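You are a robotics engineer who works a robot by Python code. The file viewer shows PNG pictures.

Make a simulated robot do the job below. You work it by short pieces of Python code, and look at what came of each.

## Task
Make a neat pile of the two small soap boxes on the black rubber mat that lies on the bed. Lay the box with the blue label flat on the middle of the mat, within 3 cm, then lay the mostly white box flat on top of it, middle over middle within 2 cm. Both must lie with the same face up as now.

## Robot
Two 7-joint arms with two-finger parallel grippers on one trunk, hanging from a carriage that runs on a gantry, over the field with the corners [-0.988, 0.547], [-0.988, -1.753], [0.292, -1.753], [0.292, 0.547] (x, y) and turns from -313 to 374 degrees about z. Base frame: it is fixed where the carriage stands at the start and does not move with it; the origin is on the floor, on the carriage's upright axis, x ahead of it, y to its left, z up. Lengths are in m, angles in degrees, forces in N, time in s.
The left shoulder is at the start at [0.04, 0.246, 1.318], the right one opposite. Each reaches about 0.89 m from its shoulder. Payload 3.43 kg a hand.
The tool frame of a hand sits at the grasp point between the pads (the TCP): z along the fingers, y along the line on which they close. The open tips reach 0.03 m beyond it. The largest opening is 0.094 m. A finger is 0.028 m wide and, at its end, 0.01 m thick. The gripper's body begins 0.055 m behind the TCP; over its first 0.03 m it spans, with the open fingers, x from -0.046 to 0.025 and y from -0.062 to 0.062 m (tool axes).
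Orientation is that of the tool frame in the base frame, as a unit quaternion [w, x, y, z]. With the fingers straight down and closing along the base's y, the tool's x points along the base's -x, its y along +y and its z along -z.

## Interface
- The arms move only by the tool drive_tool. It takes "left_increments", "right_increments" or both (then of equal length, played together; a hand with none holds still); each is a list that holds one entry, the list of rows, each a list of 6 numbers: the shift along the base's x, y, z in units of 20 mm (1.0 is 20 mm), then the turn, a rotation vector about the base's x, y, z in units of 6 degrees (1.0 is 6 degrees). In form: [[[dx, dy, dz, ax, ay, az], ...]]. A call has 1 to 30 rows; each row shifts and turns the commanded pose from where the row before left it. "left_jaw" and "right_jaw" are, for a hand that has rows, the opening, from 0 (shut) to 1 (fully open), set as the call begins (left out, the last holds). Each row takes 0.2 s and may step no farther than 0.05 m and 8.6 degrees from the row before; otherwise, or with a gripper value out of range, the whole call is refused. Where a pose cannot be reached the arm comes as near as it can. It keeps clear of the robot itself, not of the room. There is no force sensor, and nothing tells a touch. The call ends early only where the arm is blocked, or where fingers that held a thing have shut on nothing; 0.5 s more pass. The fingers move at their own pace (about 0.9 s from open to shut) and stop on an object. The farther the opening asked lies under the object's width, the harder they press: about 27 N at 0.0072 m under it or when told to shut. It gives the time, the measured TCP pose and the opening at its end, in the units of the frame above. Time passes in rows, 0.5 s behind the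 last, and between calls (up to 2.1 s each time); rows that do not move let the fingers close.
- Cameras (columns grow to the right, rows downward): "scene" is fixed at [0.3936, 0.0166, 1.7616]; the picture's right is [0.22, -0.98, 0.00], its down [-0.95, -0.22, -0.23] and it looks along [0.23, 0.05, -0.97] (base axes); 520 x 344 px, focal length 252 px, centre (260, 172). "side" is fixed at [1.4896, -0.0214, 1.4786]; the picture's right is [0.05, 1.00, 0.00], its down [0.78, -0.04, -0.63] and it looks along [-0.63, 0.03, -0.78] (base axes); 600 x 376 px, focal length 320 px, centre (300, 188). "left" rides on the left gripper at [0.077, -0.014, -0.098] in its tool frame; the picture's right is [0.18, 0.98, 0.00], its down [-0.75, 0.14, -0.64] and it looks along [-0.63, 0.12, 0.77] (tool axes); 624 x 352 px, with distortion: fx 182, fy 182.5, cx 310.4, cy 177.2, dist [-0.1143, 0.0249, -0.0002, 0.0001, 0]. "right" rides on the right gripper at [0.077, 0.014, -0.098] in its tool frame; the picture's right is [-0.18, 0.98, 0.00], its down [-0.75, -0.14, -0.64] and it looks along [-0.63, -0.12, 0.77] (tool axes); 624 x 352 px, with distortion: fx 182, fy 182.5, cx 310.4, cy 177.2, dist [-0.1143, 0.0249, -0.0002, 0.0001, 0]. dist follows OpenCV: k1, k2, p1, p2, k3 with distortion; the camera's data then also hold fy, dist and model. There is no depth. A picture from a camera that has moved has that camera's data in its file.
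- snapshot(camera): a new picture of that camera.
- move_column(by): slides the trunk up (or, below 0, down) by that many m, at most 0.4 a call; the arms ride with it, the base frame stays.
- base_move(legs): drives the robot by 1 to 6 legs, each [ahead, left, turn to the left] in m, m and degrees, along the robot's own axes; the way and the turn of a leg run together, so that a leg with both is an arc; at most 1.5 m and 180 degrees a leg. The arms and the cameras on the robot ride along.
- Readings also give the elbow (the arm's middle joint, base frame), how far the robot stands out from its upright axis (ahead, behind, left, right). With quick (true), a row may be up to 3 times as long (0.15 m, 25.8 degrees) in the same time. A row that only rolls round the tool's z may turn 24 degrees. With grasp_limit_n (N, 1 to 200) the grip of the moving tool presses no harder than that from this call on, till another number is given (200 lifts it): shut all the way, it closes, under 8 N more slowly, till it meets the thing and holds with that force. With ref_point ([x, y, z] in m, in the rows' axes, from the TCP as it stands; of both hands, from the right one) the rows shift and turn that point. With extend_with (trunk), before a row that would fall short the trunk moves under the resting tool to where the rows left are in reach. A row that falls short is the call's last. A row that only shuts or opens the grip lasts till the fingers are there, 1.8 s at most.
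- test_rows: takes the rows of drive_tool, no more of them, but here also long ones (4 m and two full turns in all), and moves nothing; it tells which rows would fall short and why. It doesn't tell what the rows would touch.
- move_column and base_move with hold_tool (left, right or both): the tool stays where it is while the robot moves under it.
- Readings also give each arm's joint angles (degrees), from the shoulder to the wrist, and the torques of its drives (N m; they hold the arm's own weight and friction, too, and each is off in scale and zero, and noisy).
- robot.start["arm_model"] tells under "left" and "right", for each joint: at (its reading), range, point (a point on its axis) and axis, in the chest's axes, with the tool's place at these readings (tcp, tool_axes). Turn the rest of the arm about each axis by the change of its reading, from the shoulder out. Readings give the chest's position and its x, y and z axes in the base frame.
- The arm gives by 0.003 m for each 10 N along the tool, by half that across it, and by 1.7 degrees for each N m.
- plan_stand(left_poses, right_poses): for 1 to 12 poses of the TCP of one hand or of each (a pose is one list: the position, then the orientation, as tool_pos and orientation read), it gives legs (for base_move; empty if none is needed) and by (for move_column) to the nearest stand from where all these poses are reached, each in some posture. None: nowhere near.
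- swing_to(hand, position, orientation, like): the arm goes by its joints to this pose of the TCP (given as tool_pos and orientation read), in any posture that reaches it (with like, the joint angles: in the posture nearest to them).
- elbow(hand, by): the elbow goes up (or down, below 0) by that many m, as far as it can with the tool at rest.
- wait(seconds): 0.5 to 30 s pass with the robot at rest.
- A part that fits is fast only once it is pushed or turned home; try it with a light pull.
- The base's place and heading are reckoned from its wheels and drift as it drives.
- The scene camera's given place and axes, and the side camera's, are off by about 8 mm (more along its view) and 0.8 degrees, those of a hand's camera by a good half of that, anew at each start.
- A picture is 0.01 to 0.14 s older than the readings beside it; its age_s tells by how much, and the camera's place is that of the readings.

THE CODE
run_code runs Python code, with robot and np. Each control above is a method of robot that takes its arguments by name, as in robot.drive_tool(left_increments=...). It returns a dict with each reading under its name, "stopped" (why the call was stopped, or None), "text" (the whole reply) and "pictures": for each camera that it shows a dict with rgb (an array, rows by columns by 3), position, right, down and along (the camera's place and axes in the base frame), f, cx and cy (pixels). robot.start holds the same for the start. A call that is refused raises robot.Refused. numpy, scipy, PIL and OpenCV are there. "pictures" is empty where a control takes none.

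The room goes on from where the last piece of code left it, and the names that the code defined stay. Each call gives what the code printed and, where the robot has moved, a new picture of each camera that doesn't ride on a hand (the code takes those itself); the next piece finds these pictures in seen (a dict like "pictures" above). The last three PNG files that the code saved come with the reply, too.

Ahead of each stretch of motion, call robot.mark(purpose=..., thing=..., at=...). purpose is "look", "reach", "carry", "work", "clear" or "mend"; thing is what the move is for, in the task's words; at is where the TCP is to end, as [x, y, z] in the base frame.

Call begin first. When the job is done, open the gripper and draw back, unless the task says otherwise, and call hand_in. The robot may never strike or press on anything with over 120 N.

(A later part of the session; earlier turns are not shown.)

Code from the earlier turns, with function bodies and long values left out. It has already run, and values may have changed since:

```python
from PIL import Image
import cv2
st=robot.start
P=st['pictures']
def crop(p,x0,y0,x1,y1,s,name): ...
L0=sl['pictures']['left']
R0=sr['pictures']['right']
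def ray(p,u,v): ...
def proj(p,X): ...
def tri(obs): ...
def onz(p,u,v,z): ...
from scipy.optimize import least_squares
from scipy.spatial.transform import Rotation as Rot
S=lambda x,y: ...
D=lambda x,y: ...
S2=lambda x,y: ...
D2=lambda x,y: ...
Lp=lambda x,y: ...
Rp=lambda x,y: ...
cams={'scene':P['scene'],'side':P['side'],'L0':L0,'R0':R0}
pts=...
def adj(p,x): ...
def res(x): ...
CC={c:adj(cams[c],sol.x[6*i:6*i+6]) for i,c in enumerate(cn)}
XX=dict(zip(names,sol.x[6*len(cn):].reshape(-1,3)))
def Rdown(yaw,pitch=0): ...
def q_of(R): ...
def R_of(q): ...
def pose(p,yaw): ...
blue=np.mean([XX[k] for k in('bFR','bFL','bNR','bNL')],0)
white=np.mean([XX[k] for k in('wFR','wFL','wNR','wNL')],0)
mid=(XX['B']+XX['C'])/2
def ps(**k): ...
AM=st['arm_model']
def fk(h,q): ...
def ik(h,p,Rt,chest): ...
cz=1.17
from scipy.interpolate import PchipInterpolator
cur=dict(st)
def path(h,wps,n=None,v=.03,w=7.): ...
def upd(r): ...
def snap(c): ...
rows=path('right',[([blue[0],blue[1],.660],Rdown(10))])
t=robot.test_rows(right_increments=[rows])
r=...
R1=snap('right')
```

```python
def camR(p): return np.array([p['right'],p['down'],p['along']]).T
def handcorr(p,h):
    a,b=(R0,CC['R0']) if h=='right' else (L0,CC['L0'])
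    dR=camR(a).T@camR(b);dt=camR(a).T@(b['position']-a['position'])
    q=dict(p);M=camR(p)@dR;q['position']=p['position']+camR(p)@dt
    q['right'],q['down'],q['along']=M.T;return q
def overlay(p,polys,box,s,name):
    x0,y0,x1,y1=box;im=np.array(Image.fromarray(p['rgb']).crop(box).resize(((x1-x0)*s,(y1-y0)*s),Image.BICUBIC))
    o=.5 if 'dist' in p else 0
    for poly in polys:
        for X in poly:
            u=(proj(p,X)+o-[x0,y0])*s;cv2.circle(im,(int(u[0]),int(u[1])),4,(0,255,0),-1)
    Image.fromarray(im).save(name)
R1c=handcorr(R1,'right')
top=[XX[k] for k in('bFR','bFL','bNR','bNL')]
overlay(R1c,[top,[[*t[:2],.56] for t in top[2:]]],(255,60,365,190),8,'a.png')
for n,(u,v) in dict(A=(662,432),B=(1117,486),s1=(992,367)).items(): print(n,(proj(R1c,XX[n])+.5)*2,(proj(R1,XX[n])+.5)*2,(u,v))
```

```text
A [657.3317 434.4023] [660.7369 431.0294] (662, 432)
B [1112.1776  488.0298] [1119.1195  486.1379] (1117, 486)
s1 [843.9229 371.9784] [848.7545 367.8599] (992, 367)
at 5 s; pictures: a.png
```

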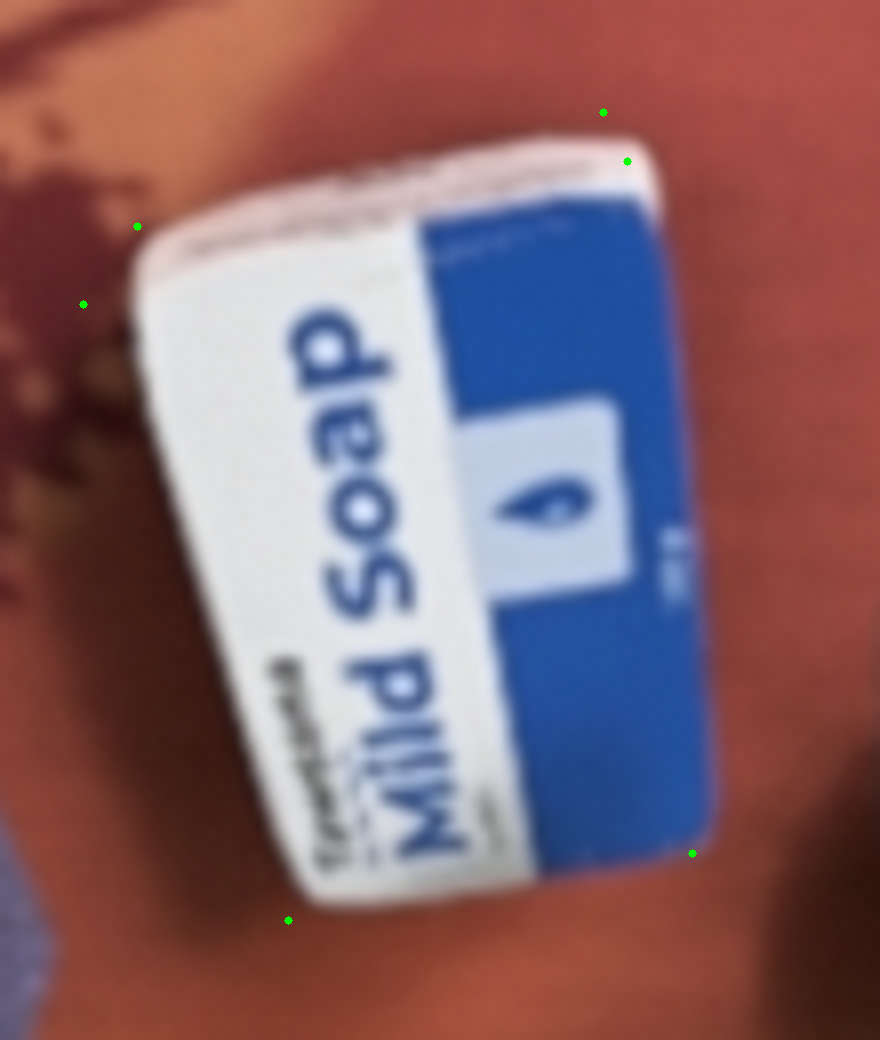

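```python
R1p=lambda x,y:('R1',255+x/8-.5,60+y/8-.5)
R1h=lambda x,y:('R1',x/2-.5,y/2-.5)
cams['R1']=R1
pts['A'].append(R1h(662,432));pts['B'].append(R1h(1117,486));pts['s2'].append(R1h(992,367))
pts['bFm'].append(R1p(540,880));pts['bNm'].append(R1p(416,222))
pts['wFL'].append(R1h(875,381));pts['wNL'].append(R1h(915,310))
pts['drop']=[S2(620,585),D2(328,217),R1p(552,505)]
def grp(c): return c if c in('scene','side') else ('scene' if c.startswith('sc') else 'side' if c.startswith('sd') else c[0])
def adjl(p,x):
    M0=camR(p);M=M0@Rot.from_rotvec(x[3:]).as_matrix();q=dict(p);q['position']=p['position']+M0@x[:3]
    q['right'],q['down'],q['along']=M.T;return q
G=['scene','side','L','R']
def bundle(show=True):
    global E,XX
    names=list(pts)
    X0=np.array([tri([(cams[c],u,v) for c,u,v in pts[n]])[0] for n in names])
    def res(x):
        r=[];e={g:x[6*i:6*i+6] for i,g in enumerate(G)}
        for g in G:
            s=1 if g in('scene','side') else .55
            r+=list(e[g][:3]/(.006*s))+list(e[g][3:]/np.radians(.55*s))
        cc={c:adjl(cams[c],e[grp(c)]) for c in cams}
        for n,Xi in zip(names,x[24:].reshape(-1,3)):
            for c,u,v in pts[n]: r+=list((proj(cc[c],Xi)-[u,v])/.6)
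        return np.array(r)
    sol=least_squares(res,np.r_[np.zeros(24),X0.ravel()],loss='soft_l1')
    E={g:sol.x[6*i:6*i+6] for i,g in enumerate(G)};XX=dict(zip(names,sol.x[24:].reshape(-1,3)))
    if show:
        for g in G:print(g,E[g][:3],np.degrees(E[g][3:]))
        for n in names: print(n,XX[n],np.round([np.linalg.norm(proj(adjl(cams[c],E[grp(c)]),XX[n])-[u,v]) for c,u,v in pts[n]],1))
bundle()
R1c=adjl(R1,E['R'])
Rt=R_of(cur['right_orientation']);pt=np.array(cur['right_tool_pos'])
for n,xy in dict(r1=(150,410),r2=(285,860),l1=(668,260),l2=(718,800),n=(416,222),f=(540,880)).items():
    X=onz(R1c,*R1p(*xy)[1:],.592);print(n,X,Rt.inv().apply(X-pt))
X=onz(R1c,*R1p(400,160)[1:],.562);print('nb',X,Rt.inv().apply(X-pt))
print((XX['B']+XX['C'])/2)
```

```text
scene [0.003  0.0014 0.0009] [-0.1694  0.589   0.0494]
side [-0.0013  0.0018 -0.0032] [-0.1574 -0.1148 -0.0303]
L [0.0007 0.0004 0.0011] [-0.0802  0.0769 -0.0377]
R [-0.     -0.0025 -0.0035] [0.3119 0.1599 0.2096]
A [ 0.5894 -0.133   0.56  ] [0.2 0.5 0.2 0.4 0.3]
B [0.7114 0.4318 0.5659] [0.1 0.1 0. ]
C [ 1.1317 -0.2459  0.5658] [0.3 0.2]
s1 [0.5201 0.0076 0.5597] [0.3 0.4 0.2 0.1]
s2 [0.5188 0.1373 0.5605] [0.3 0.5 0.2 0.1 0.1]
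j1 [ 0.5523 -0.0261  0.5577] [0.4 0.6 0.1 0.1]
j2 [0.5472 0.1126 0.5614] [0.6 0.1 0.5 0.6]
l2 [0.5869 0.0608 0.5603] [0.4 0.3 0.5 1.1]
logo [ 0.4835 -0.0407  0.5927] [0.2 0.3 0.1 0.1]
pil [1.0483 0.14   0.6341] [0.1 0.1]
rose [ 0.8568 -0.2805  0.5556] [0.3 0.2]
wFR [ 0.5016 -0.0843  0.5911] [0.3 0.3 0.1 0.2]
wFL [0.5015 0.0037 0.5917] [0.4 0.3 0.2 0.3 0.6]
wNL [0.4436 0.0034 0.5928] [0.9 0.4 0.2 0.3]
wNR [ 0.441  -0.0846  0.5908] [0.3 0.3]
bFR [ 0.471  -0.1863  0.589 ] [0.8 0.2 0.2]
bFL [ 0.4605 -0.1275  0.5881] [0.5 0.3 0.1]
bNR [ 0.3834 -0.2019  0.5921] [0.3 0.3]
bNL [ 0.3704 -0.1428  0.5872] [0.1 0.1]
bFm [ 0.4662 -0.1527  0.5904] [0.1 0.2 0.1 0. ]
bNm [ 0.3761 -0.1686  0.5899] [0.2 0.5 0.1]
drop [ 0.4084 -0.153   0.5918] [0.1 0.3 0.1]
r1 [ 0.3958 -0.1999  0.592 ] [ 0.0307 -0.0281  0.0672]
r2 [ 0.4609 -0.1892  0.592 ] [-0.0352 -0.029   0.0672]
l1 [ 0.3798 -0.1411  0.592 ] [0.0361 0.0326 0.067 ]
l2 [ 0.4513 -0.1285  0.592 ] [-0.0365  0.0325  0.067 ]
n [ 0.3757 -0.1686  0.592 ] [0.045  0.0062 0.0671]
f [ 0.4649 -0.1528  0.592 ] [-0.0456  0.0062  0.0671]
nb [ 0.375 -0.171  0.562] [0.0461 0.004  0.0971]
[0.9216 0.0929 0.5659]
at 5 s; pictures: none, as the robot has not moved
```

```python
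gb=pt+Rt.apply([0,.0018,0]);gb[2]=.597
robot.mark(purpose='reach',thing='box with the blue label',at=gb.tolist())
rows=path('right',[(gb,Rdown(10))],v=.022)
r=robot.drive_tool(right_increments=[rows]);cur.update({k:v for k,v in r.items() if k!='pictures'});print(r['stopped'],r['right_tool_pos'],r['right_joint torques'])
if r['stopped'] is None:
    r=upd(robot.drive_tool(right_increments=[[[0]*6]],right_jaw=0,grasp_limit_n=15))
R2=snap('right')
Image.fromarray(R2['rgb']).resize((1248,704),Image.BICUBIC).save('a.png')
crop(snap('side'),225,85,310,155,12,'b.png')
```

```text
None [0.4218, -0.1642, 0.5966] [11.26, -2.49, -0.68, 9.3, -0.07, 0.04, 0.06]
time: 8.3
left_tool_pos: [0.5337, 0.1554, 0.72]
left_orientation: [0.0, 0.0, 1.0, 0.001]
left_width: 0.0941
left_joint angles: [19.5, -3.2, -10.7, 83.3, 2.6, -103.0, 8.6]
left_joint torques: [16.49, -2.18, -0.15, 6.33, -0.04, 0.23, -0.25]
left_elbow: [0.1834, 0.2213, 0.858]
right_tool_pos: [0.4208, -0.1637, 0.597]
right_orientation: [0.0, -0.087, 0.996, -0.001]
right_width: 0.0652
right_joint angles: [-0.2, -0.1, -12.9, 88.3, 4.4, -88.2, -1.6]
right_joint torques: [11.72, -2.24, -1.0, 8.97, 0.0, 0.02, 0.19]
right_elbow: [0.0678, -0.2386, 0.8265]
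right joints allow a turn about the tool's z of: [140.0, -320.0]
trunk travel left (down, up): [-0.321, 0.46]
robot x, y, heading: [-0.0007, -0.0001, -0.2]
stands out: [0.58, 0.094, 0.307, 0.304]
chest position: [-0.0002, -0.0008, 1.1668]
chest axes: [[1.0, 0.0, 0.0], [0.0, 1.0, 0.0], [0.0, 0.0, 1.0]]
at 8 s; pictures: scene, side, a.png, b.png
```

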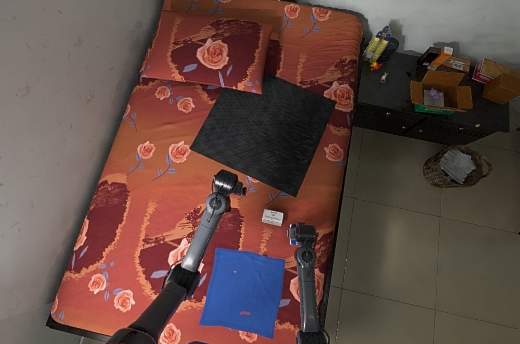

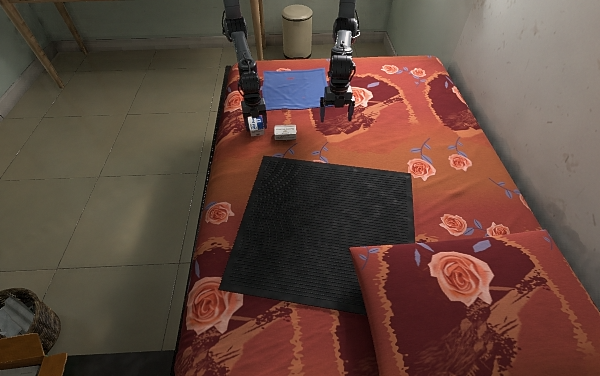

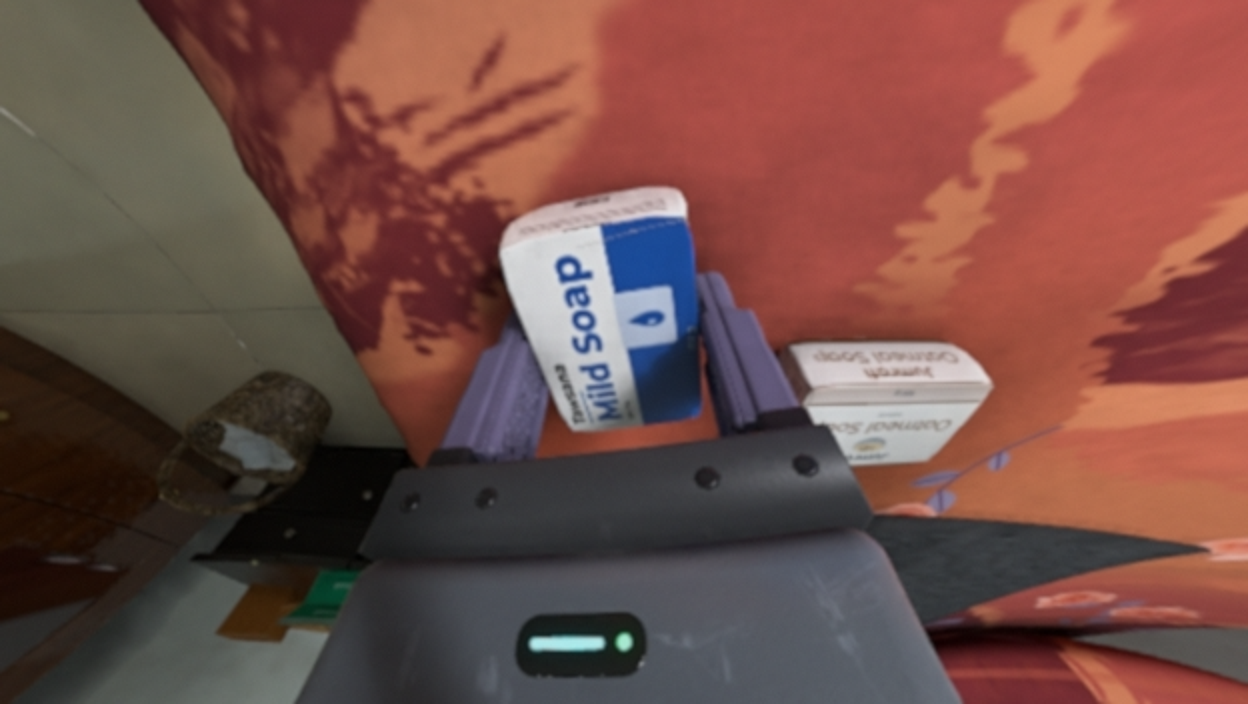

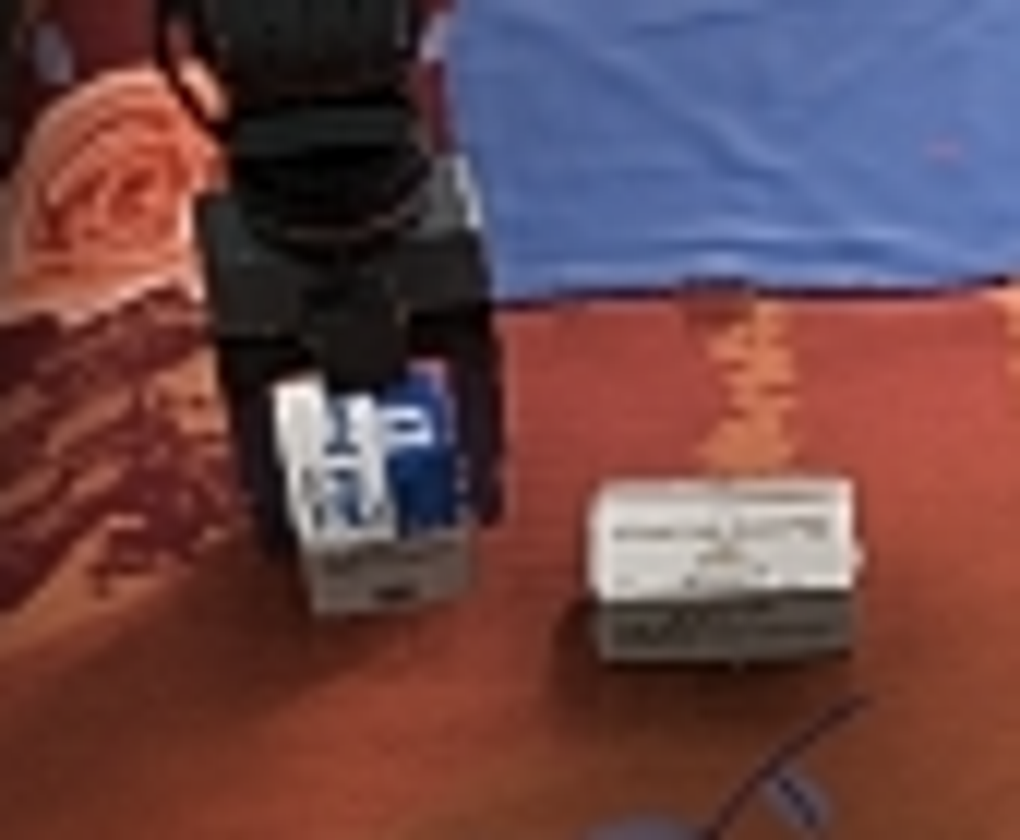

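```python
graspB=dict(p=np.array(cur['right_tool_pos']),R=R_of(cur['right_orientation']))
def go(h,wps,show=True,n=None,v=.03,w=7.,**k):
    rows=path(h,wps,n=n,v=v,w=w)
    t=robot.test_rows(**{h+'_increments':[rows]})
    if 'every row is in reach' not in t['text']: raise RuntimeError(t['text'])
    r=robot.drive_tool(**{h+'_increments':[rows]},**k);cur.update({a:b for a,b in r.items() if a!='pictures'})
    print(len(rows),'rows',r['stopped'],{a:b for a,b in r.items() if a.startswith(h+'_')},r['chest position'])
    if r['stopped']: raise RuntimeError(r['text'])
    return r
robot.mark(purpose='carry',thing='box with the blue label',at=[.58,-.24,.79])
go('right',[([.425,-.167,.65],Rdown(9)),([.58,-.24,.79],Rdown(-12))])
R3=snap('right')
white=np.mean([XX[k] for k in('wFR','wFL','wNR','wNL')],0)
robot.mark(purpose='reach',thing='mostly white box',at=[float(white[0]),float(white[1]),.598])
go('left',[([white[0],white[1],.66],Rdown(-90))],w=7.5)
L2=snap('left')
Image.fromarray(np.vstack([R3['rgb'],L2['rgb']])).resize((1248,1408),Image.BICUBIC).save('a.png')
```

```text
12 rows None {'right_tool_pos': [0.5821, -0.2407, 0.7904], 'right_orientation': [0.001, 0.105, 0.995, 0.004], 'right_width': 0.0651, 'right_joint angles': [86.8, 29.3, -106.2, 69.1, -72.0, 3.8, 142.7], 'right_joint torques': [26.48, -0.39, 5.29, -0.61, 0.08, -0.05, 0.16], 'right_elbow': [0.3495, -0.3872, 1.1433]} [-0.0001, -0.0014, 1.1663]
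15 rows None {'left_tool_pos': [0.4727, -0.0403, 0.6598], 'left_orientation': [-0.002, 0.708, 0.706, 0.001], 'left_width': 0.0941, 'left_joint angles': [24.1, -12.1, -24.2, 63.5, -48.1, -90.8, -15.2], 'left_joint torques': [15.84, -7.96, -0.17, 6.29, 0.03, 0.32, -0.22], 'left_elbow': [0.1992, 0.1586, 0.8778]} [0.0, -0.0012, 1.1665]
at 18 s; pictures: scene, side, a.png
```

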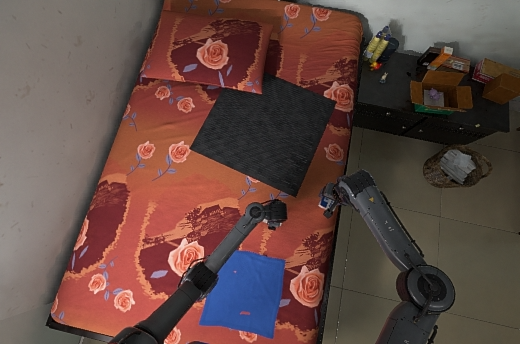

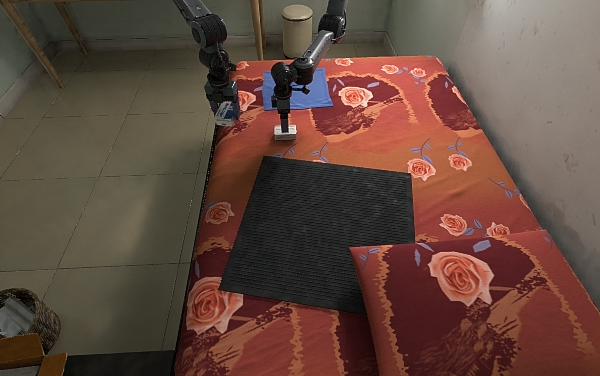

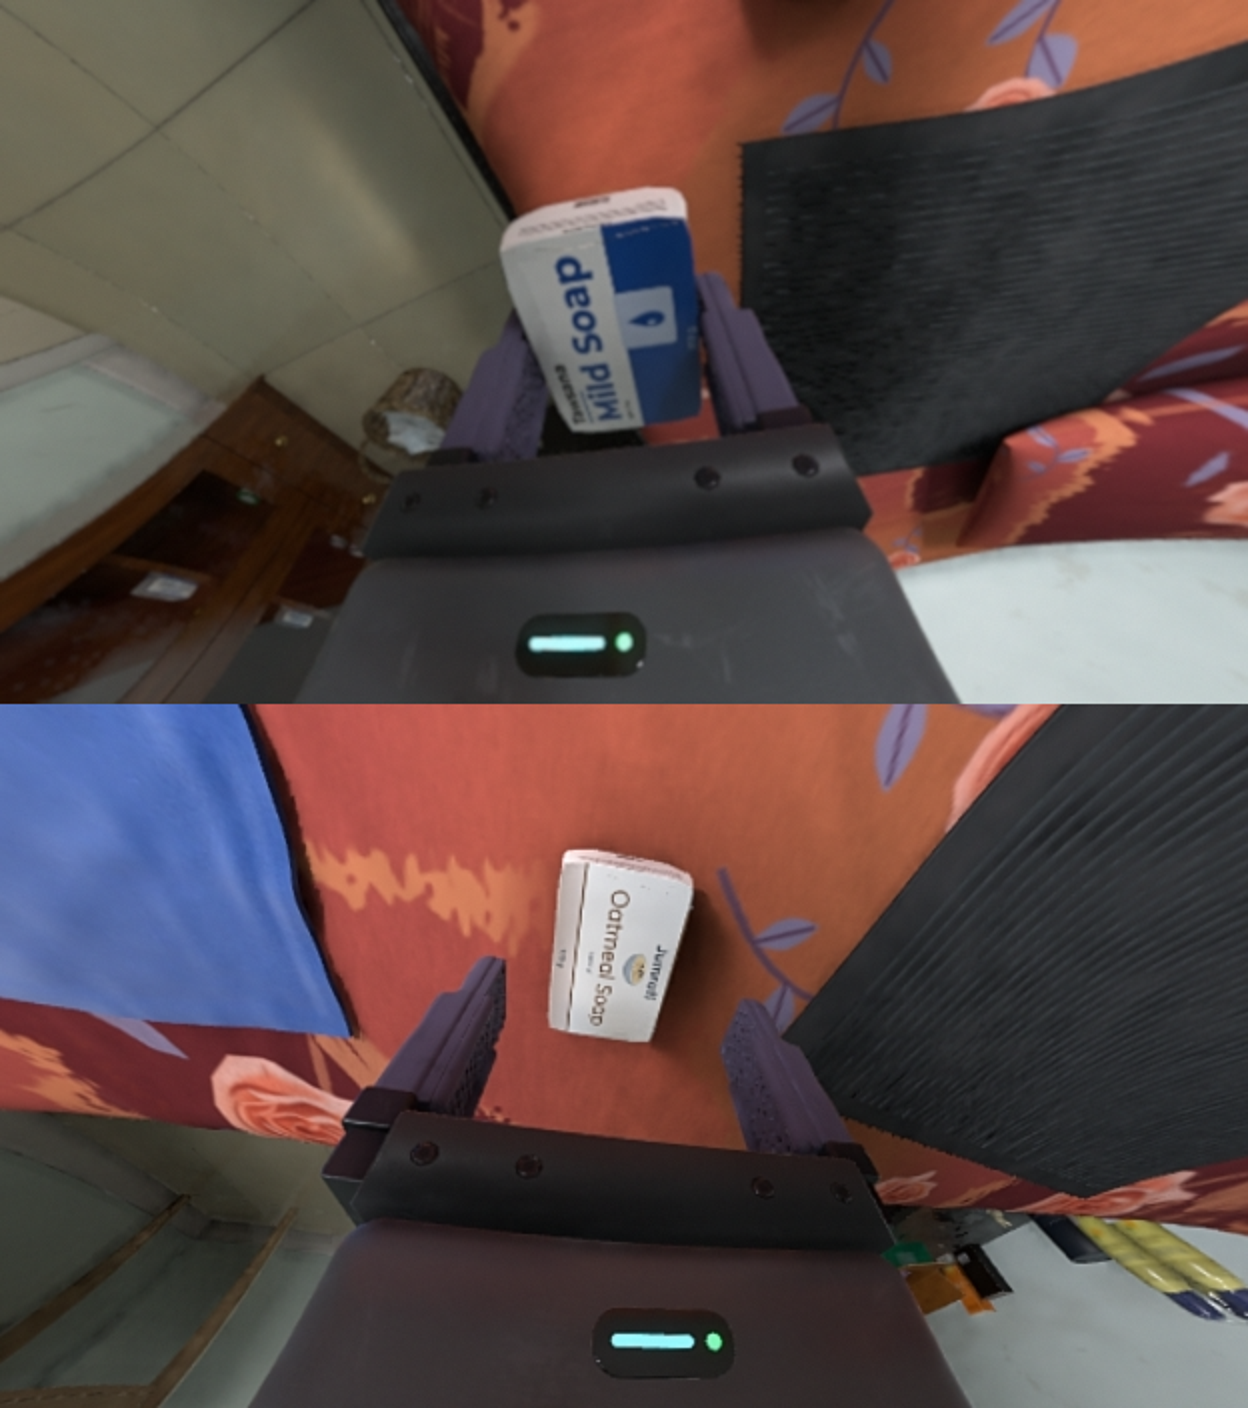

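```python
cams['L2']=L2;cams['R3']=R3;cams['R2']=R2
L2h=lambda x,y:('L2',x/2-.5,(y-704)/2-.5)
R3h=lambda x,y:('R3',x/2-.5,y/2-.5)
R2h=lambda x,y:('R2',x/2-.5,y/2-.5)
pts['A'].append(R3h(740,144));pts['C'].append(L2h(1087,1197));pts['B'].append(R2h(1210,550))
pts['s1'].append(L2h(721,869));pts['j1']+= [L2h(752,940),R3h(866,36)];pts['s2'].append(R2h(1062,428))
pts['logo'].append(L2h(635,969));pts['wFR'].append(L2h(650,1042));pts['wNR'].append(L2h(549,1027))
bundle()
L2c=adjl(L2,E['L'])
top=[XX[k] for k in('wFR','wFL','wNR','wNL')]
overlay(L2c,[top,[[*t[:2],.56] for t in (top[1],top[3])]],(255,55,365,185),8,'a.png')
Rt=R_of(cur['left_orientation']);pt=np.array(cur['left_tool_pos'])
for n,xy in dict(a=(549,1027),b=(650,1042),c=(562,864),d=(693,884)).items():
    X=onz(L2c,*L2h(*xy)[1:],.592);print(n,X,Rt.inv().apply(X-pt))
print((XX['B']+XX['C'])/2)
```

```text
scene [0.0046 0.001  0.0026] [-0.3119  0.4155 -0.0452]
side [-0.0007  0.0018 -0.0013] [-0.0535 -0.054  -0.2751]
L [ 0.0004 -0.0009 -0.0016] [-0.075   0.3533  0.0438]
R [ 0.0006 -0.0045 -0.0039] [0.2263 0.4015 0.0706]
A [ 0.5869 -0.1312  0.5603] [0.2 0.4 0.3 0.6 0.4 0.1]
B [0.7073 0.4332 0.5674] [0.3 0.2 0.4 0.3]
C [ 1.1286 -0.2436  0.5606] [0.5 0.2 0.1]
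s1 [0.5173 0.0085 0.5601] [0.2 0.3 0.3 0.2 0.2]
s2 [0.5158 0.1381 0.5614] [0.3 0.4 0.4 0.2 0.4 0.8]
j1 [ 0.5485 -0.0247  0.5581] [0.2 0.7 0.5 0.8 0.1 1.6]
j2 [0.5442 0.1138 0.5619] [0.6 0.2 0.5 0.6]
l2 [0.584  0.0622 0.5609] [0.4 0.3 0.5 1. ]
logo [ 0.481  -0.0397  0.5929] [0.1 0.3 0.  0.  0.1]
pil [1.0447 0.1425 0.6328] [0.2 0.1]
rose [ 0.8545 -0.2784  0.5537] [0.3 0.2]
wFR [ 0.4992 -0.0833  0.5916] [0.3 0.4 0.  0.1 0.1]
wFL [0.4987 0.0048 0.5919] [0.4 0.3 0.3 0.4 0.7]
wNL [0.4408 0.0042 0.593 ] [0.8 0.4 0.2 0.3]
wNR [ 0.441  -0.0832  0.5921] [0.6 0.2 0.1]
bFR [ 0.4693 -0.1851  0.5891] [0.8 0.2 0.2]
bFL [ 0.4586 -0.1264  0.5883] [0.5 0.3 0.1]
bNR [ 0.3816 -0.2009  0.5921] [0.3 0.3]
bNL [ 0.3684 -0.1418  0.5874] [0.1 0. ]
bFm [ 0.4643 -0.1513  0.59  ] [0.1 0.3 0.  0.1]
bNm [ 0.3743 -0.1674  0.5902] [0.2 0.4 0.1]
drop [ 0.4064 -0.1518  0.5919] [0.1 0.3 0.1]
a [ 0.4412 -0.0831  0.592 ] [-0.0432 -0.0313  0.0677]
b [ 0.4992 -0.0831  0.592 ] [-0.043   0.0267  0.0676]
c [0.4407 0.0022 0.592 ] [ 0.0422 -0.032   0.068 ]
d [0.4978 0.0046 0.592 ] [0.0447 0.025  0.068 ]
[0.9179 0.0948 0.564 ]
at 18 s; pictures: a.png
```

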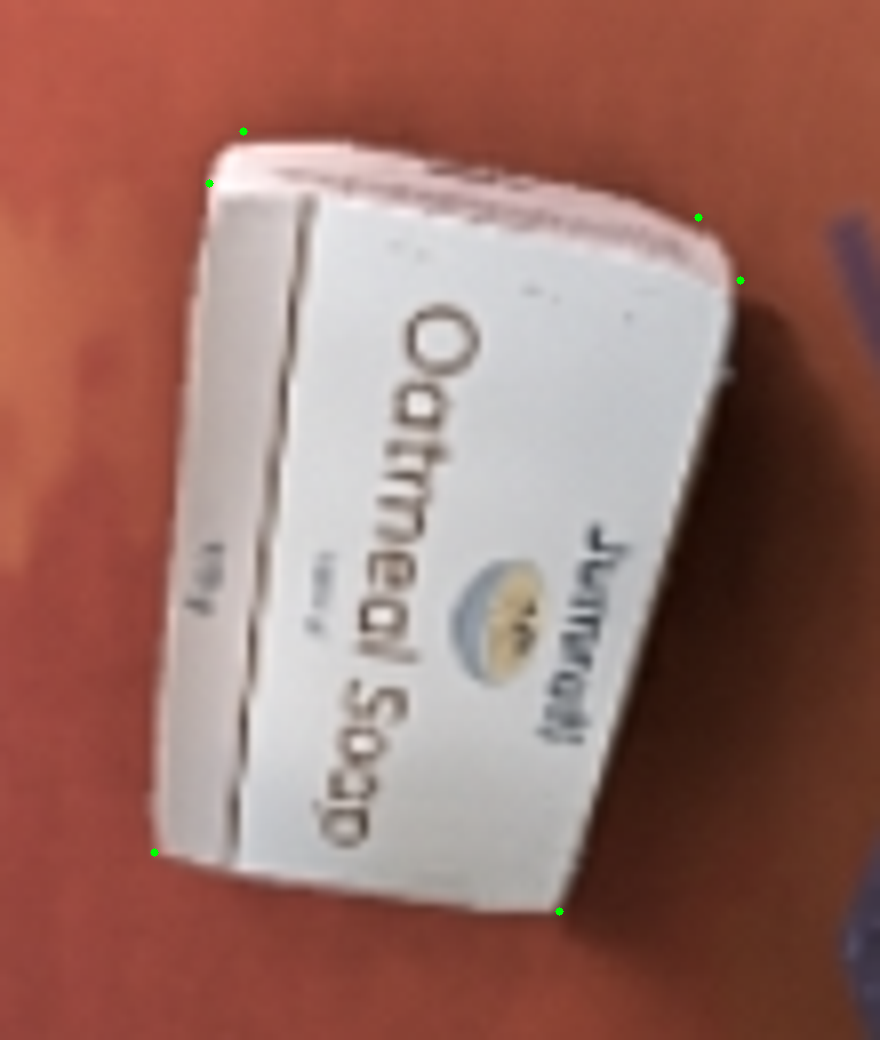

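```python
gw=[.470,-.0398,.598]
robot.mark(purpose='reach',thing='mostly white box',at=gw)
go('left',[(gw,Rdown(-89.5))],v=.022)
r=upd(robot.drive_tool(left_increments=[[[0]*6]],left_jaw=0,grasp_limit_n=15))
graspW=dict(p=np.array(cur['left_tool_pos']),R=R_of(cur['left_orientation']))
L3=snap('left')
Image.fromarray(L3['rgb']).resize((1248,704),Image.BICUBIC).save('a.png')
for tgt in ([.56,.21,.79],[.58,.21,.80],[.58,.21,.77]):
    rows=path('left',[([.473,-.034,.65],Rdown(-87)),(tgt,Rdown(-12))])
    t=robot.test_rows(left_increments=[rows]);print({k:v for k,v in t.items() if k!='pictures'},ik('left',tgt,Rdown(-12),np.array([0,0,1.1665])))
ps(right_poses=[pose([.918,.095,.60],-12),pose([.918,.095,.68],-12)],left_poses=[pose([.918,.095,.63],-12),pose([.918,.095,.71],-12)])
```

```text
5 rows None {'left_tool_pos': [0.4706, -0.0389, 0.5992], 'left_orientation': [0.001, 0.704, 0.71, -0.001], 'left_width': 0.0941, 'left_joint angles': [27.3, -8.8, -33.6, 52.6, -40.5, -77.1, -16.0], 'left_joint torques': [16.07, -6.95, 1.6, 6.03, -0.2, 0.31, -0.32], 'left_elbow': [0.2173, 0.1778, 0.8848]} [0.0, -0.0013, 1.1665]
time: 21.2
left_tool_pos: [0.4705, -0.0393, 0.599]
left_orientation: [0.001, 0.704, 0.71, -0.001]
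left_width: 0.0611
left_joint angles: [27.4, -8.9, -33.7, 52.5, -40.4, -77.1, -16.0]
left_joint torques: [17.02, -7.72, 0.75, 5.32, 0.04, 0.1, -0.35]
left_elbow: [0.2173, 0.1778, 0.8848]
right_tool_pos: [0.5819, -0.2405, 0.7901]
right_orientation: [0.002, 0.104, 0.995, 0.004]
right_width: 0.0651
right_joint angles: [86.7, 29.5, -106.1, 69.3, -71.9, 3.6, 142.8]
right_joint torques: [26.82, -0.02, 5.22, -1.08, -0.13, 0.07, 0.11]
right_elbow: [0.347, -0.3853, 1.142]
left joints allow a turn about the tool's z of: [250.0, -40.0]
trunk travel left (down, up): [-0.321, 0.46]
robot x, y, heading: [-0.0007, -0.0001, -0.2]
stands out: [0.635, 0.094, 0.312, 0.466]
chest position: [0.0001, -0.0013, 1.1665]
chest axes: [[1.0, 0.0, 0.0], [0.0, 1.0, 0.0], [0.0, 0.0, 1.0]]
{'stopped': None, 'text': 'every row is in reach', 'every row is in reach': ''} (array([  25.,   -2.,   -2.,   86.,   -4., -112.,   -6.]), np.float64(0.0), array([0.214, 0.23 , 0.874]))
{'stopped': None, 'text': 'every row is in reach', 'every row is in reach': ''} (array([  29.,   -3.,   -2.,   82.,   -4., -112.,   -6.]), np.float64(0.0), array([0.233, 0.23 , 0.887]))
{'stopped': None, 'text': 'every row is in reach', 'every row is in reach': ''} (array([  28.,   -2.,   -2.,   79.,   -4., -107.,   -5.]), np.float64(0.0), array([0.227, 0.231, 0.882]))
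legs: [[0.2885, 0.075, 0.0]]
by: -0.3
at 21 s; pictures: scene, side, a.png
```

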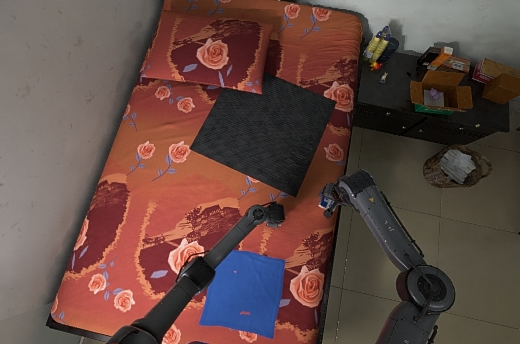

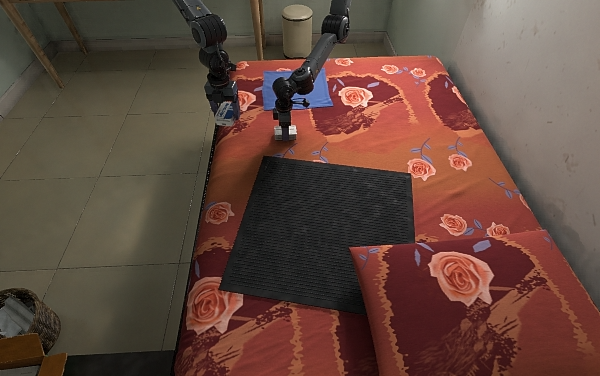

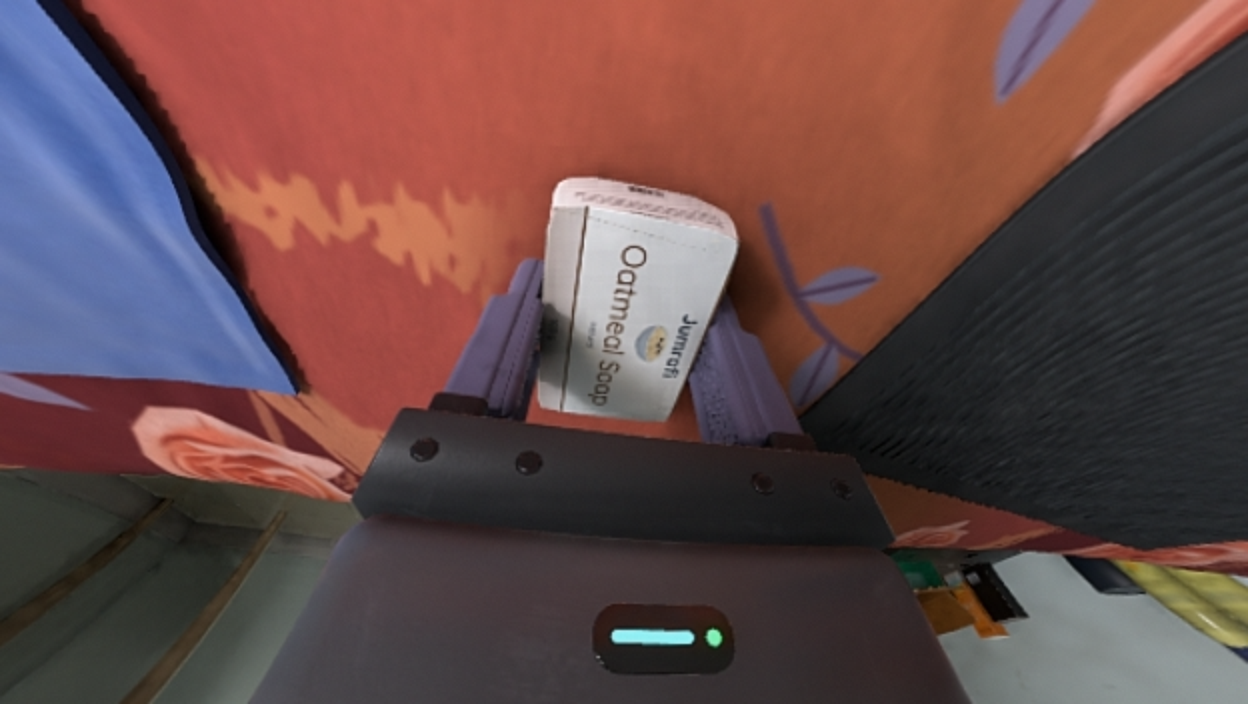

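```python
robot.mark(purpose='carry',thing='mostly white box',at=[.60,.21,.79])
go('left',[([.473,-.034,.65],Rdown(-87)),([.60,.21,.79],Rdown(-12))])
L4=snap('left')
assert cur['left_width']>.055
robot.mark(purpose='carry',thing='box with the blue label',at=[.918,.095,.602])
r=robot.base_move(legs=[[.288,.095,0]]);print(r['stopped'],r['robot x, y, heading']);cur.update({a:b for a,b in r.items() if a!='pictures'})
R5=snap('right');L5=snap('left');sd5=snap('side');sc5=snap('scene')
print(r['text'])
Image.fromarray(np.vstack([R5['rgb'],L5['rgb']])).resize((1248,1408),Image.BICUBIC).save('a.png')
```

```text
Traceback (most recent call last):
  File "code13", line 3, in <module>
    go('left',[([.473,-.034,.65],Rdown(-87)),([.60,.21,.79],Rdown(-12))])
    ~~^^^^^^^^^^^^^^^^^^^^^^^^^^^^^^^^^^^^^^^^^^^^^^^^^^^^^^^^^^^^^^^^^^^
  File "code10", line 7, in go
    r=robot.drive_tool(**{h+'_increments':[rows]},**k);cur.update({a:b for a,b in r.items() if a!='pictures'})
Refused: row 12 steps farther than a row can; nothing moved
at 21 s; pictures: scene, side
```

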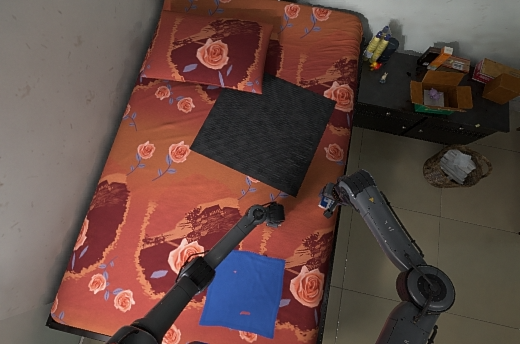

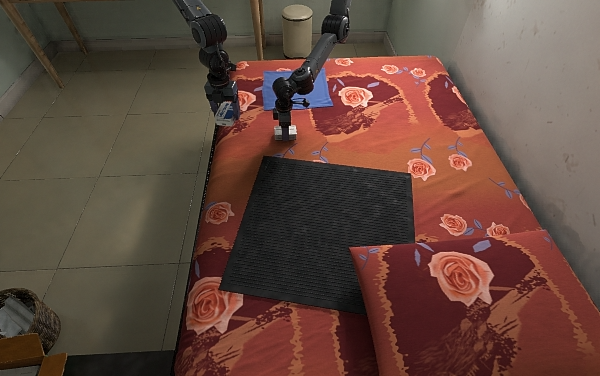

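```python
robot.mark(purpose='carry',thing='mostly white box',at=[.60,.21,.79])
wps=[([.473,-.034,.65],Rdown(-87)),([.60,.21,.79],Rdown(-12))]
rows=np.array(path('left',wps,n=18));print(np.linalg.norm(rows[:,:3],axis=1).max()*.02,np.linalg.norm(rows[:,3:],axis=1).max()*6)
go('left',wps,n=18)
L4=snap('left')
assert cur['left_width']>.055
robot.mark(purpose='carry',thing='box with the blue label',at=[.918,.095,.602])
r=robot.base_move(legs=[[.288,.095,0]]);cur.update({a:b for a,b in r.items() if a!='pictures'})
R5=snap('right');L5=snap('left');sd5=snap('side');sc5=snap('scene')
print(r['stopped'],r['text'])
Image.fromarray(np.vstack([R5['rgb'],L5['rgb']])).resize((1248,1408),Image.BICUBIC).save('a.png')
```

```text
0.031398742331356116 8.20835295888706
18 rows None {'left_tool_pos': [0.5998, 0.2094, 0.7877], 'left_orientation': [0.002, 0.102, 0.995, 0.0], 'left_width': 0.0611, 'left_joint angles': [86.7, 22.3, -107.6, 61.5, -71.8, 5.9, 119.0], 'left_joint torques': [24.65, 1.27, 6.94, -2.38, 0.02, 0.31, -0.29], 'left_elbow': [0.3629, 0.3445, 1.1393]} [0.0004, -0.0001, 1.1679]
None time: 30.0
left_tool_pos: [0.8892, 0.3036, 0.7885]
left_orientation: [0.0, 0.101, 0.995, 0.002]
left_width: 0.0611
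left_joint angles: [86.7, 22.1, -107.7, 61.3, -71.9, 6.0, 118.9]
left_joint torques: [25.1, 0.94, 7.46, -2.33, -0.04, 0.15, -0.26]
left_elbow: [0.6507, 0.4392, 1.1389]
right_tool_pos: [0.87, -0.1443, 0.7891]
right_orientation: [0.002, 0.102, 0.995, 0.004]
right_width: 0.0651
right_joint angles: [86.7, 29.4, -106.1, 69.2, -71.9, 3.6, 142.7]
right_joint torques: [26.59, 0.1, 5.51, -1.05, 0.12, -0.08, 0.14]
right_elbow: [0.6379, -0.2915, 1.1402]
trunk travel left (down, up): [-0.321, 0.46]
robot x, y, heading: [0.2917, 0.0947, 0.2]
stands out: [0.654, 0.094, 0.427, 0.466]
chest position: [0.2876, 0.093, 1.1669]
chest axes: [[1.0, 0.0027, -0.0005], [-0.0027, 1.0, -0.0001], [0.0005, 0.0001, 1.0]]
at 30 s; pictures: scene, side, a.png
```

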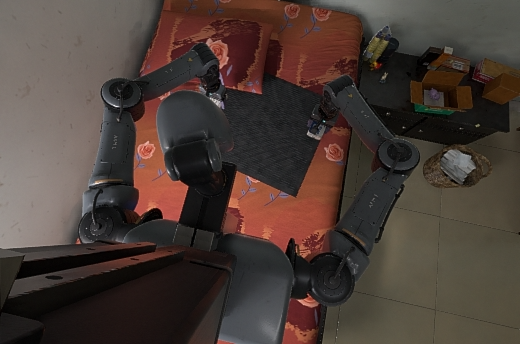

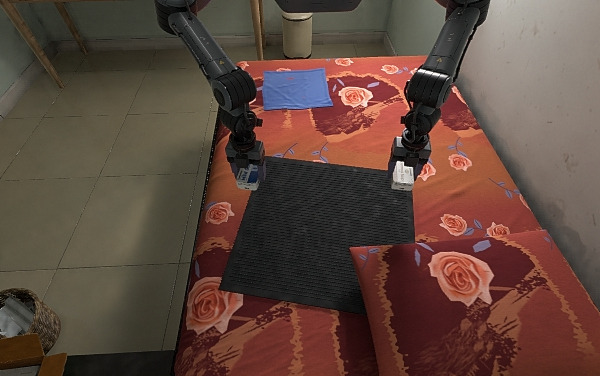

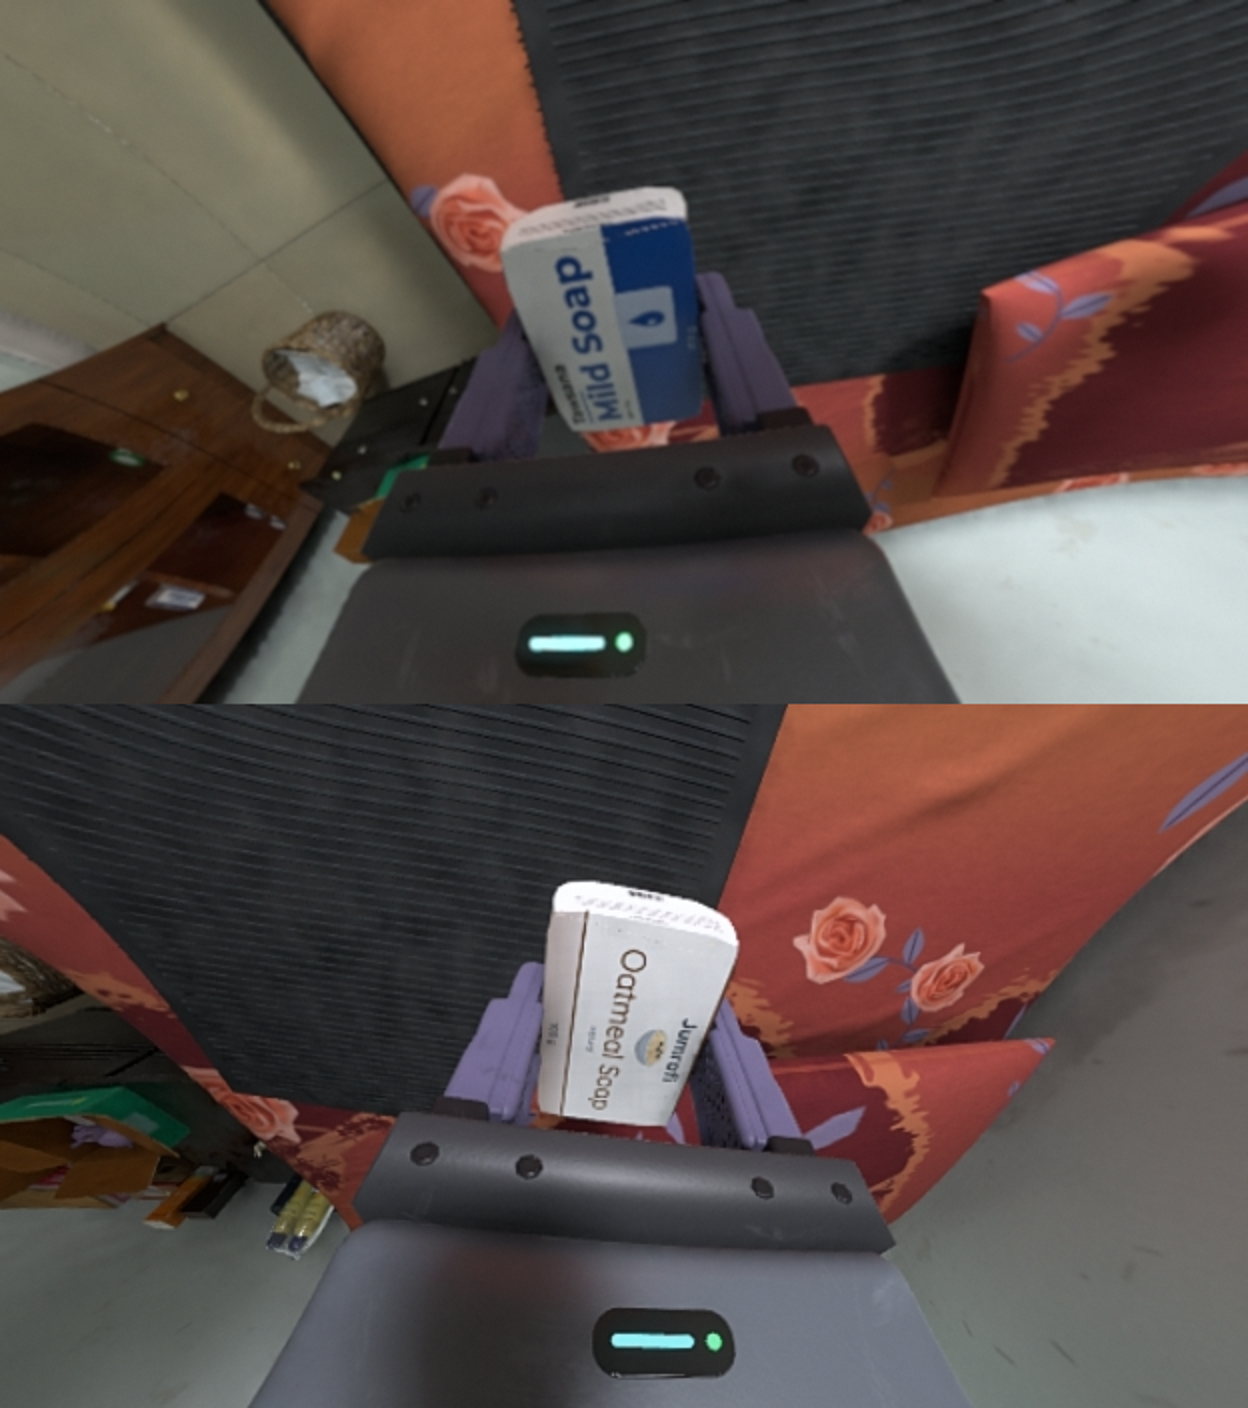

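```python
R5c=adjl(R5,E['R']);L5c=adjl(L5,E['L'])
print('rose',(proj(R5c,XX['rose'])+.5)*2,onz(R5c,476/2-.5,225/2-.5,XX['rose'][2]),XX['rose'])
print('pil',(proj(R5c,XX['pil'])+.5)*2,onz(R5c,982/2-.5,291/2-.5,XX['pil'][2]),XX['pil'])
print('C',(proj(L5c,XX['C'])+.5)*2+[0,704],onz(L5c,231/2-.5,(1091-704)/2-.5,XX['C'][2]),XX['C'])
def ik2(h,p,Rt,chest):
    m=AM[h];lo,hi=np.array(m['range']).T;q0=np.array(cur[h+'_joint angles'])
    def f(q):
        x,R,_=fk(h,q);return np.r_[(x+chest-p)*1000,np.degrees(Rot.from_matrix(R@Rt.as_matrix().T).as_rotvec())*5,(q-q0)*.01]
    s=least_squares(f,q0,bounds=(lo,hi));return np.round(s.x),round(np.linalg.norm(s.fun[:6]),1),np.round(fk(h,s.x)[2][3]+chest,3)
for cz in (1.045,1.03,1.015):
    c=np.array([.288,.093,cz])
    print(cz,ik2('right',[.919,.094,.60],Rdown(-12),c),ik2('left',[.919,.094,.63],Rdown(-12),c))
sdc=adjl(sd5,E['side'])
def boxpts(h,l,w,zt):
    R=R_of(cur[h+'_orientation']);p=np.array(cur[h+'_tool_pos'])
    return [p+R.apply([a*l/2,b*w/2,zt]) for a in(-1,1) for b in(-1,1)]
overlay(sdc,[boxpts('right',.091,.061,.006),boxpts('right',.091,.061,.038)[:2]],(220,140,280,200),12,'a.png')
overlay(sdc,[boxpts('left',.087,.058,.007),boxpts('left',.087,.058,.039)[:2]],(375,140,435,200),12,'b.png')
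```

```text
rose [477.6108 226.6883] [ 0.8525 -0.2788  0.5537] [ 0.8545 -0.2784  0.5537]
pil [988.6647 286.0264] [1.0481 0.1374 0.6328] [1.0447 0.1425 0.6328]
C [ 236.156  1090.2133] [ 1.1301 -0.2533  0.5606] [ 1.1286 -0.2436  0.5606]
1.045 (array([  78.,  -20., -147.,   20.,  -51.,   41.,  164.]), np.float64(13.2), array([ 0.628, -0.02 ,  0.956])) (array([  82.,  -20., -147.,   21.,  -53.,   44.,  139.]), np.float64(5.9), array([0.632, 0.205, 0.974]))
1.03 (array([  80.,  -20., -147.,   21.,  -52.,   43.,  164.]), np.float64(9.7), array([ 0.63 , -0.019,  0.95 ])) (array([  83.,  -21., -147.,   22.,  -54.,   45.,  139.]), np.float64(3.0), array([0.634, 0.204, 0.968]))
1.015 (array([  82.,  -21., -147.,   21.,  -53.,   44.,  164.]), np.float64(6.5), array([ 0.632, -0.018,  0.944])) (array([  85.,  -21., -147.,   23.,  -55.,   46.,  139.]), np.float64(0.3), array([0.636, 0.204, 0.962]))
at 30 s; pictures: a.png, b.png
```

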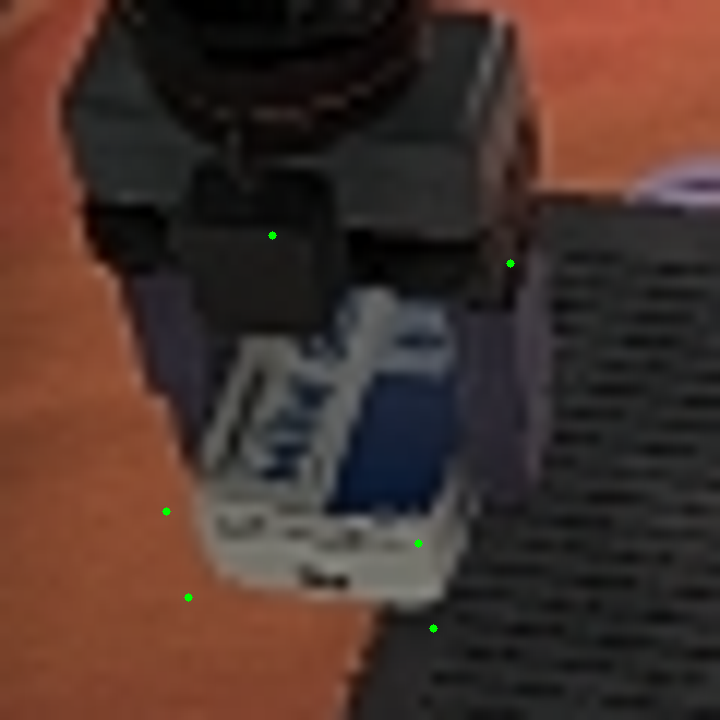

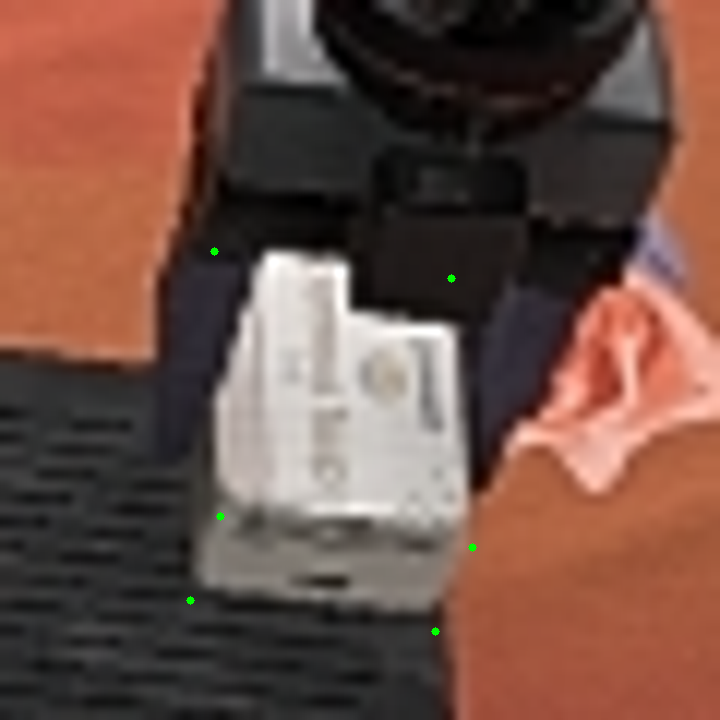

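```python
for dz in (.11,.135,.15):
  for h,z in (('right',.598),('left',.63)):
    rows=path(h,[([.919,.094,z+.055+dz],Rdown(-12))])
    t=robot.test_rows(**{h+'_increments':[rows+[[0,0,-.55,0,0,0]]*5]});print(dz,h,len(rows),t['text'])
```

```text
0.11 right 11 right hand would fall short: row 11, 12, 13, 15, 16 (row 11: joint 3 at its end (1 is at the shoulder); short by 0.008 m and 0.0 degrees; another posture of the arm reaches the last pose; with extend_with the robot looks for a place from which the rows are in reach)
0.11 left 10 left hand would fall short: row 13, 15 (row 13: joint 3 at its end (1 is at the shoulder); short by 0.011 m and 0.0 degrees; another posture of the arm reaches the last pose; with extend_with the robot looks for a place from which the rows are in reach)
0.135 right 11 right hand would fall short: row 13, 15, 16 (row 13: joint 2, 3 at its end (1 is at the shoulder); short by 0.011 m and 0.0 degrees; another posture of the arm reaches the last pose; with extend_with the robot looks for a place from which the rows are in reach)
0.135 left 10 left hand would fall short: row 15 (row 15: joint 3 at its end (1 is at the shoulder); short by 0.01 m and 0.0 degrees; another posture of the arm reaches the last pose; with extend_with the robot looks for a place from which the rows are in reach)
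0.15 right 11 right hand would fall short: row 15, 16 (row 15: joint 2, 3 at its end (1 is at the shoulder); short by 0.012 m and 0.0 degrees; another posture of the arm reaches the last pose; with extend_with the robot looks for a place from which the rows are in reach)
0.15 left 10 every row is in reach
at 30 s; pictures: scene, side
```

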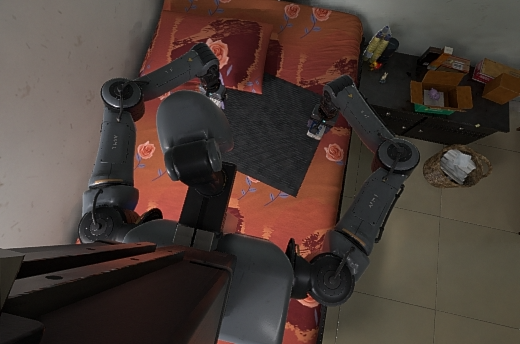

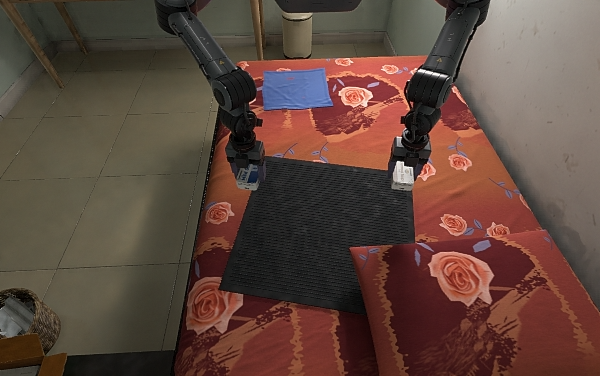

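```python
mid=np.array([.919,.094])
c=np.array(cur['chest position'][:2])
for h in('right','left'):
    v=np.array(cur[h+'_tool_pos'][:2])-c;print(h,np.linalg.norm(v),np.degrees(np.arctan2(v[1],v[0])))
v=mid-c;print(np.linalg.norm(v),np.degrees(np.arctan2(v[1],v[0])))
for h,dy,dz in(('right',-22,-.07),('right',-12,-.07),('left',19,-.04)):
    p=np.array(cur[h+'_tool_pos'])+[0,0,dz]
    rows=path(h,[(p,Rdown(-12+dy))])
    print(h,dy,robot.test_rows(**{h+'_increments':[rows]})['text'],ik2(h,p,Rdown(-12+dy),np.array(cur['chest position'])))
sc=adjl(P['scene'],E['scene'])
print('bed left edge',onz(sc,100,185,.56),onz(sc,130,97,.56))
```

```text
right 0.6288887421476076 -22.168533268327074
left 0.6373969877556686 19.293439966027734
0.6314007918905391 0.09074395249746499
right -22 every row is in reach (array([  78.,   25., -104.,   60.,  -68.,    0.,  160.]), np.float64(0.0), array([ 0.638, -0.271,  1.093]))
right -12 every row is in reach (array([  79.,   25., -106.,   60.,  -67.,    1.,  151.]), np.float64(0.0), array([ 0.639, -0.27 ,  1.097]))
left 19 every row is in reach (array([  81.,   20., -105.,   55.,  -70.,    3.,  134.]), np.float64(0.0), array([0.651, 0.429, 1.11 ]))
bed left edge [0.4374 0.8027 0.56  ] [0.9139 0.8198 0.56  ]
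at 30 s; pictures: scene, side
```

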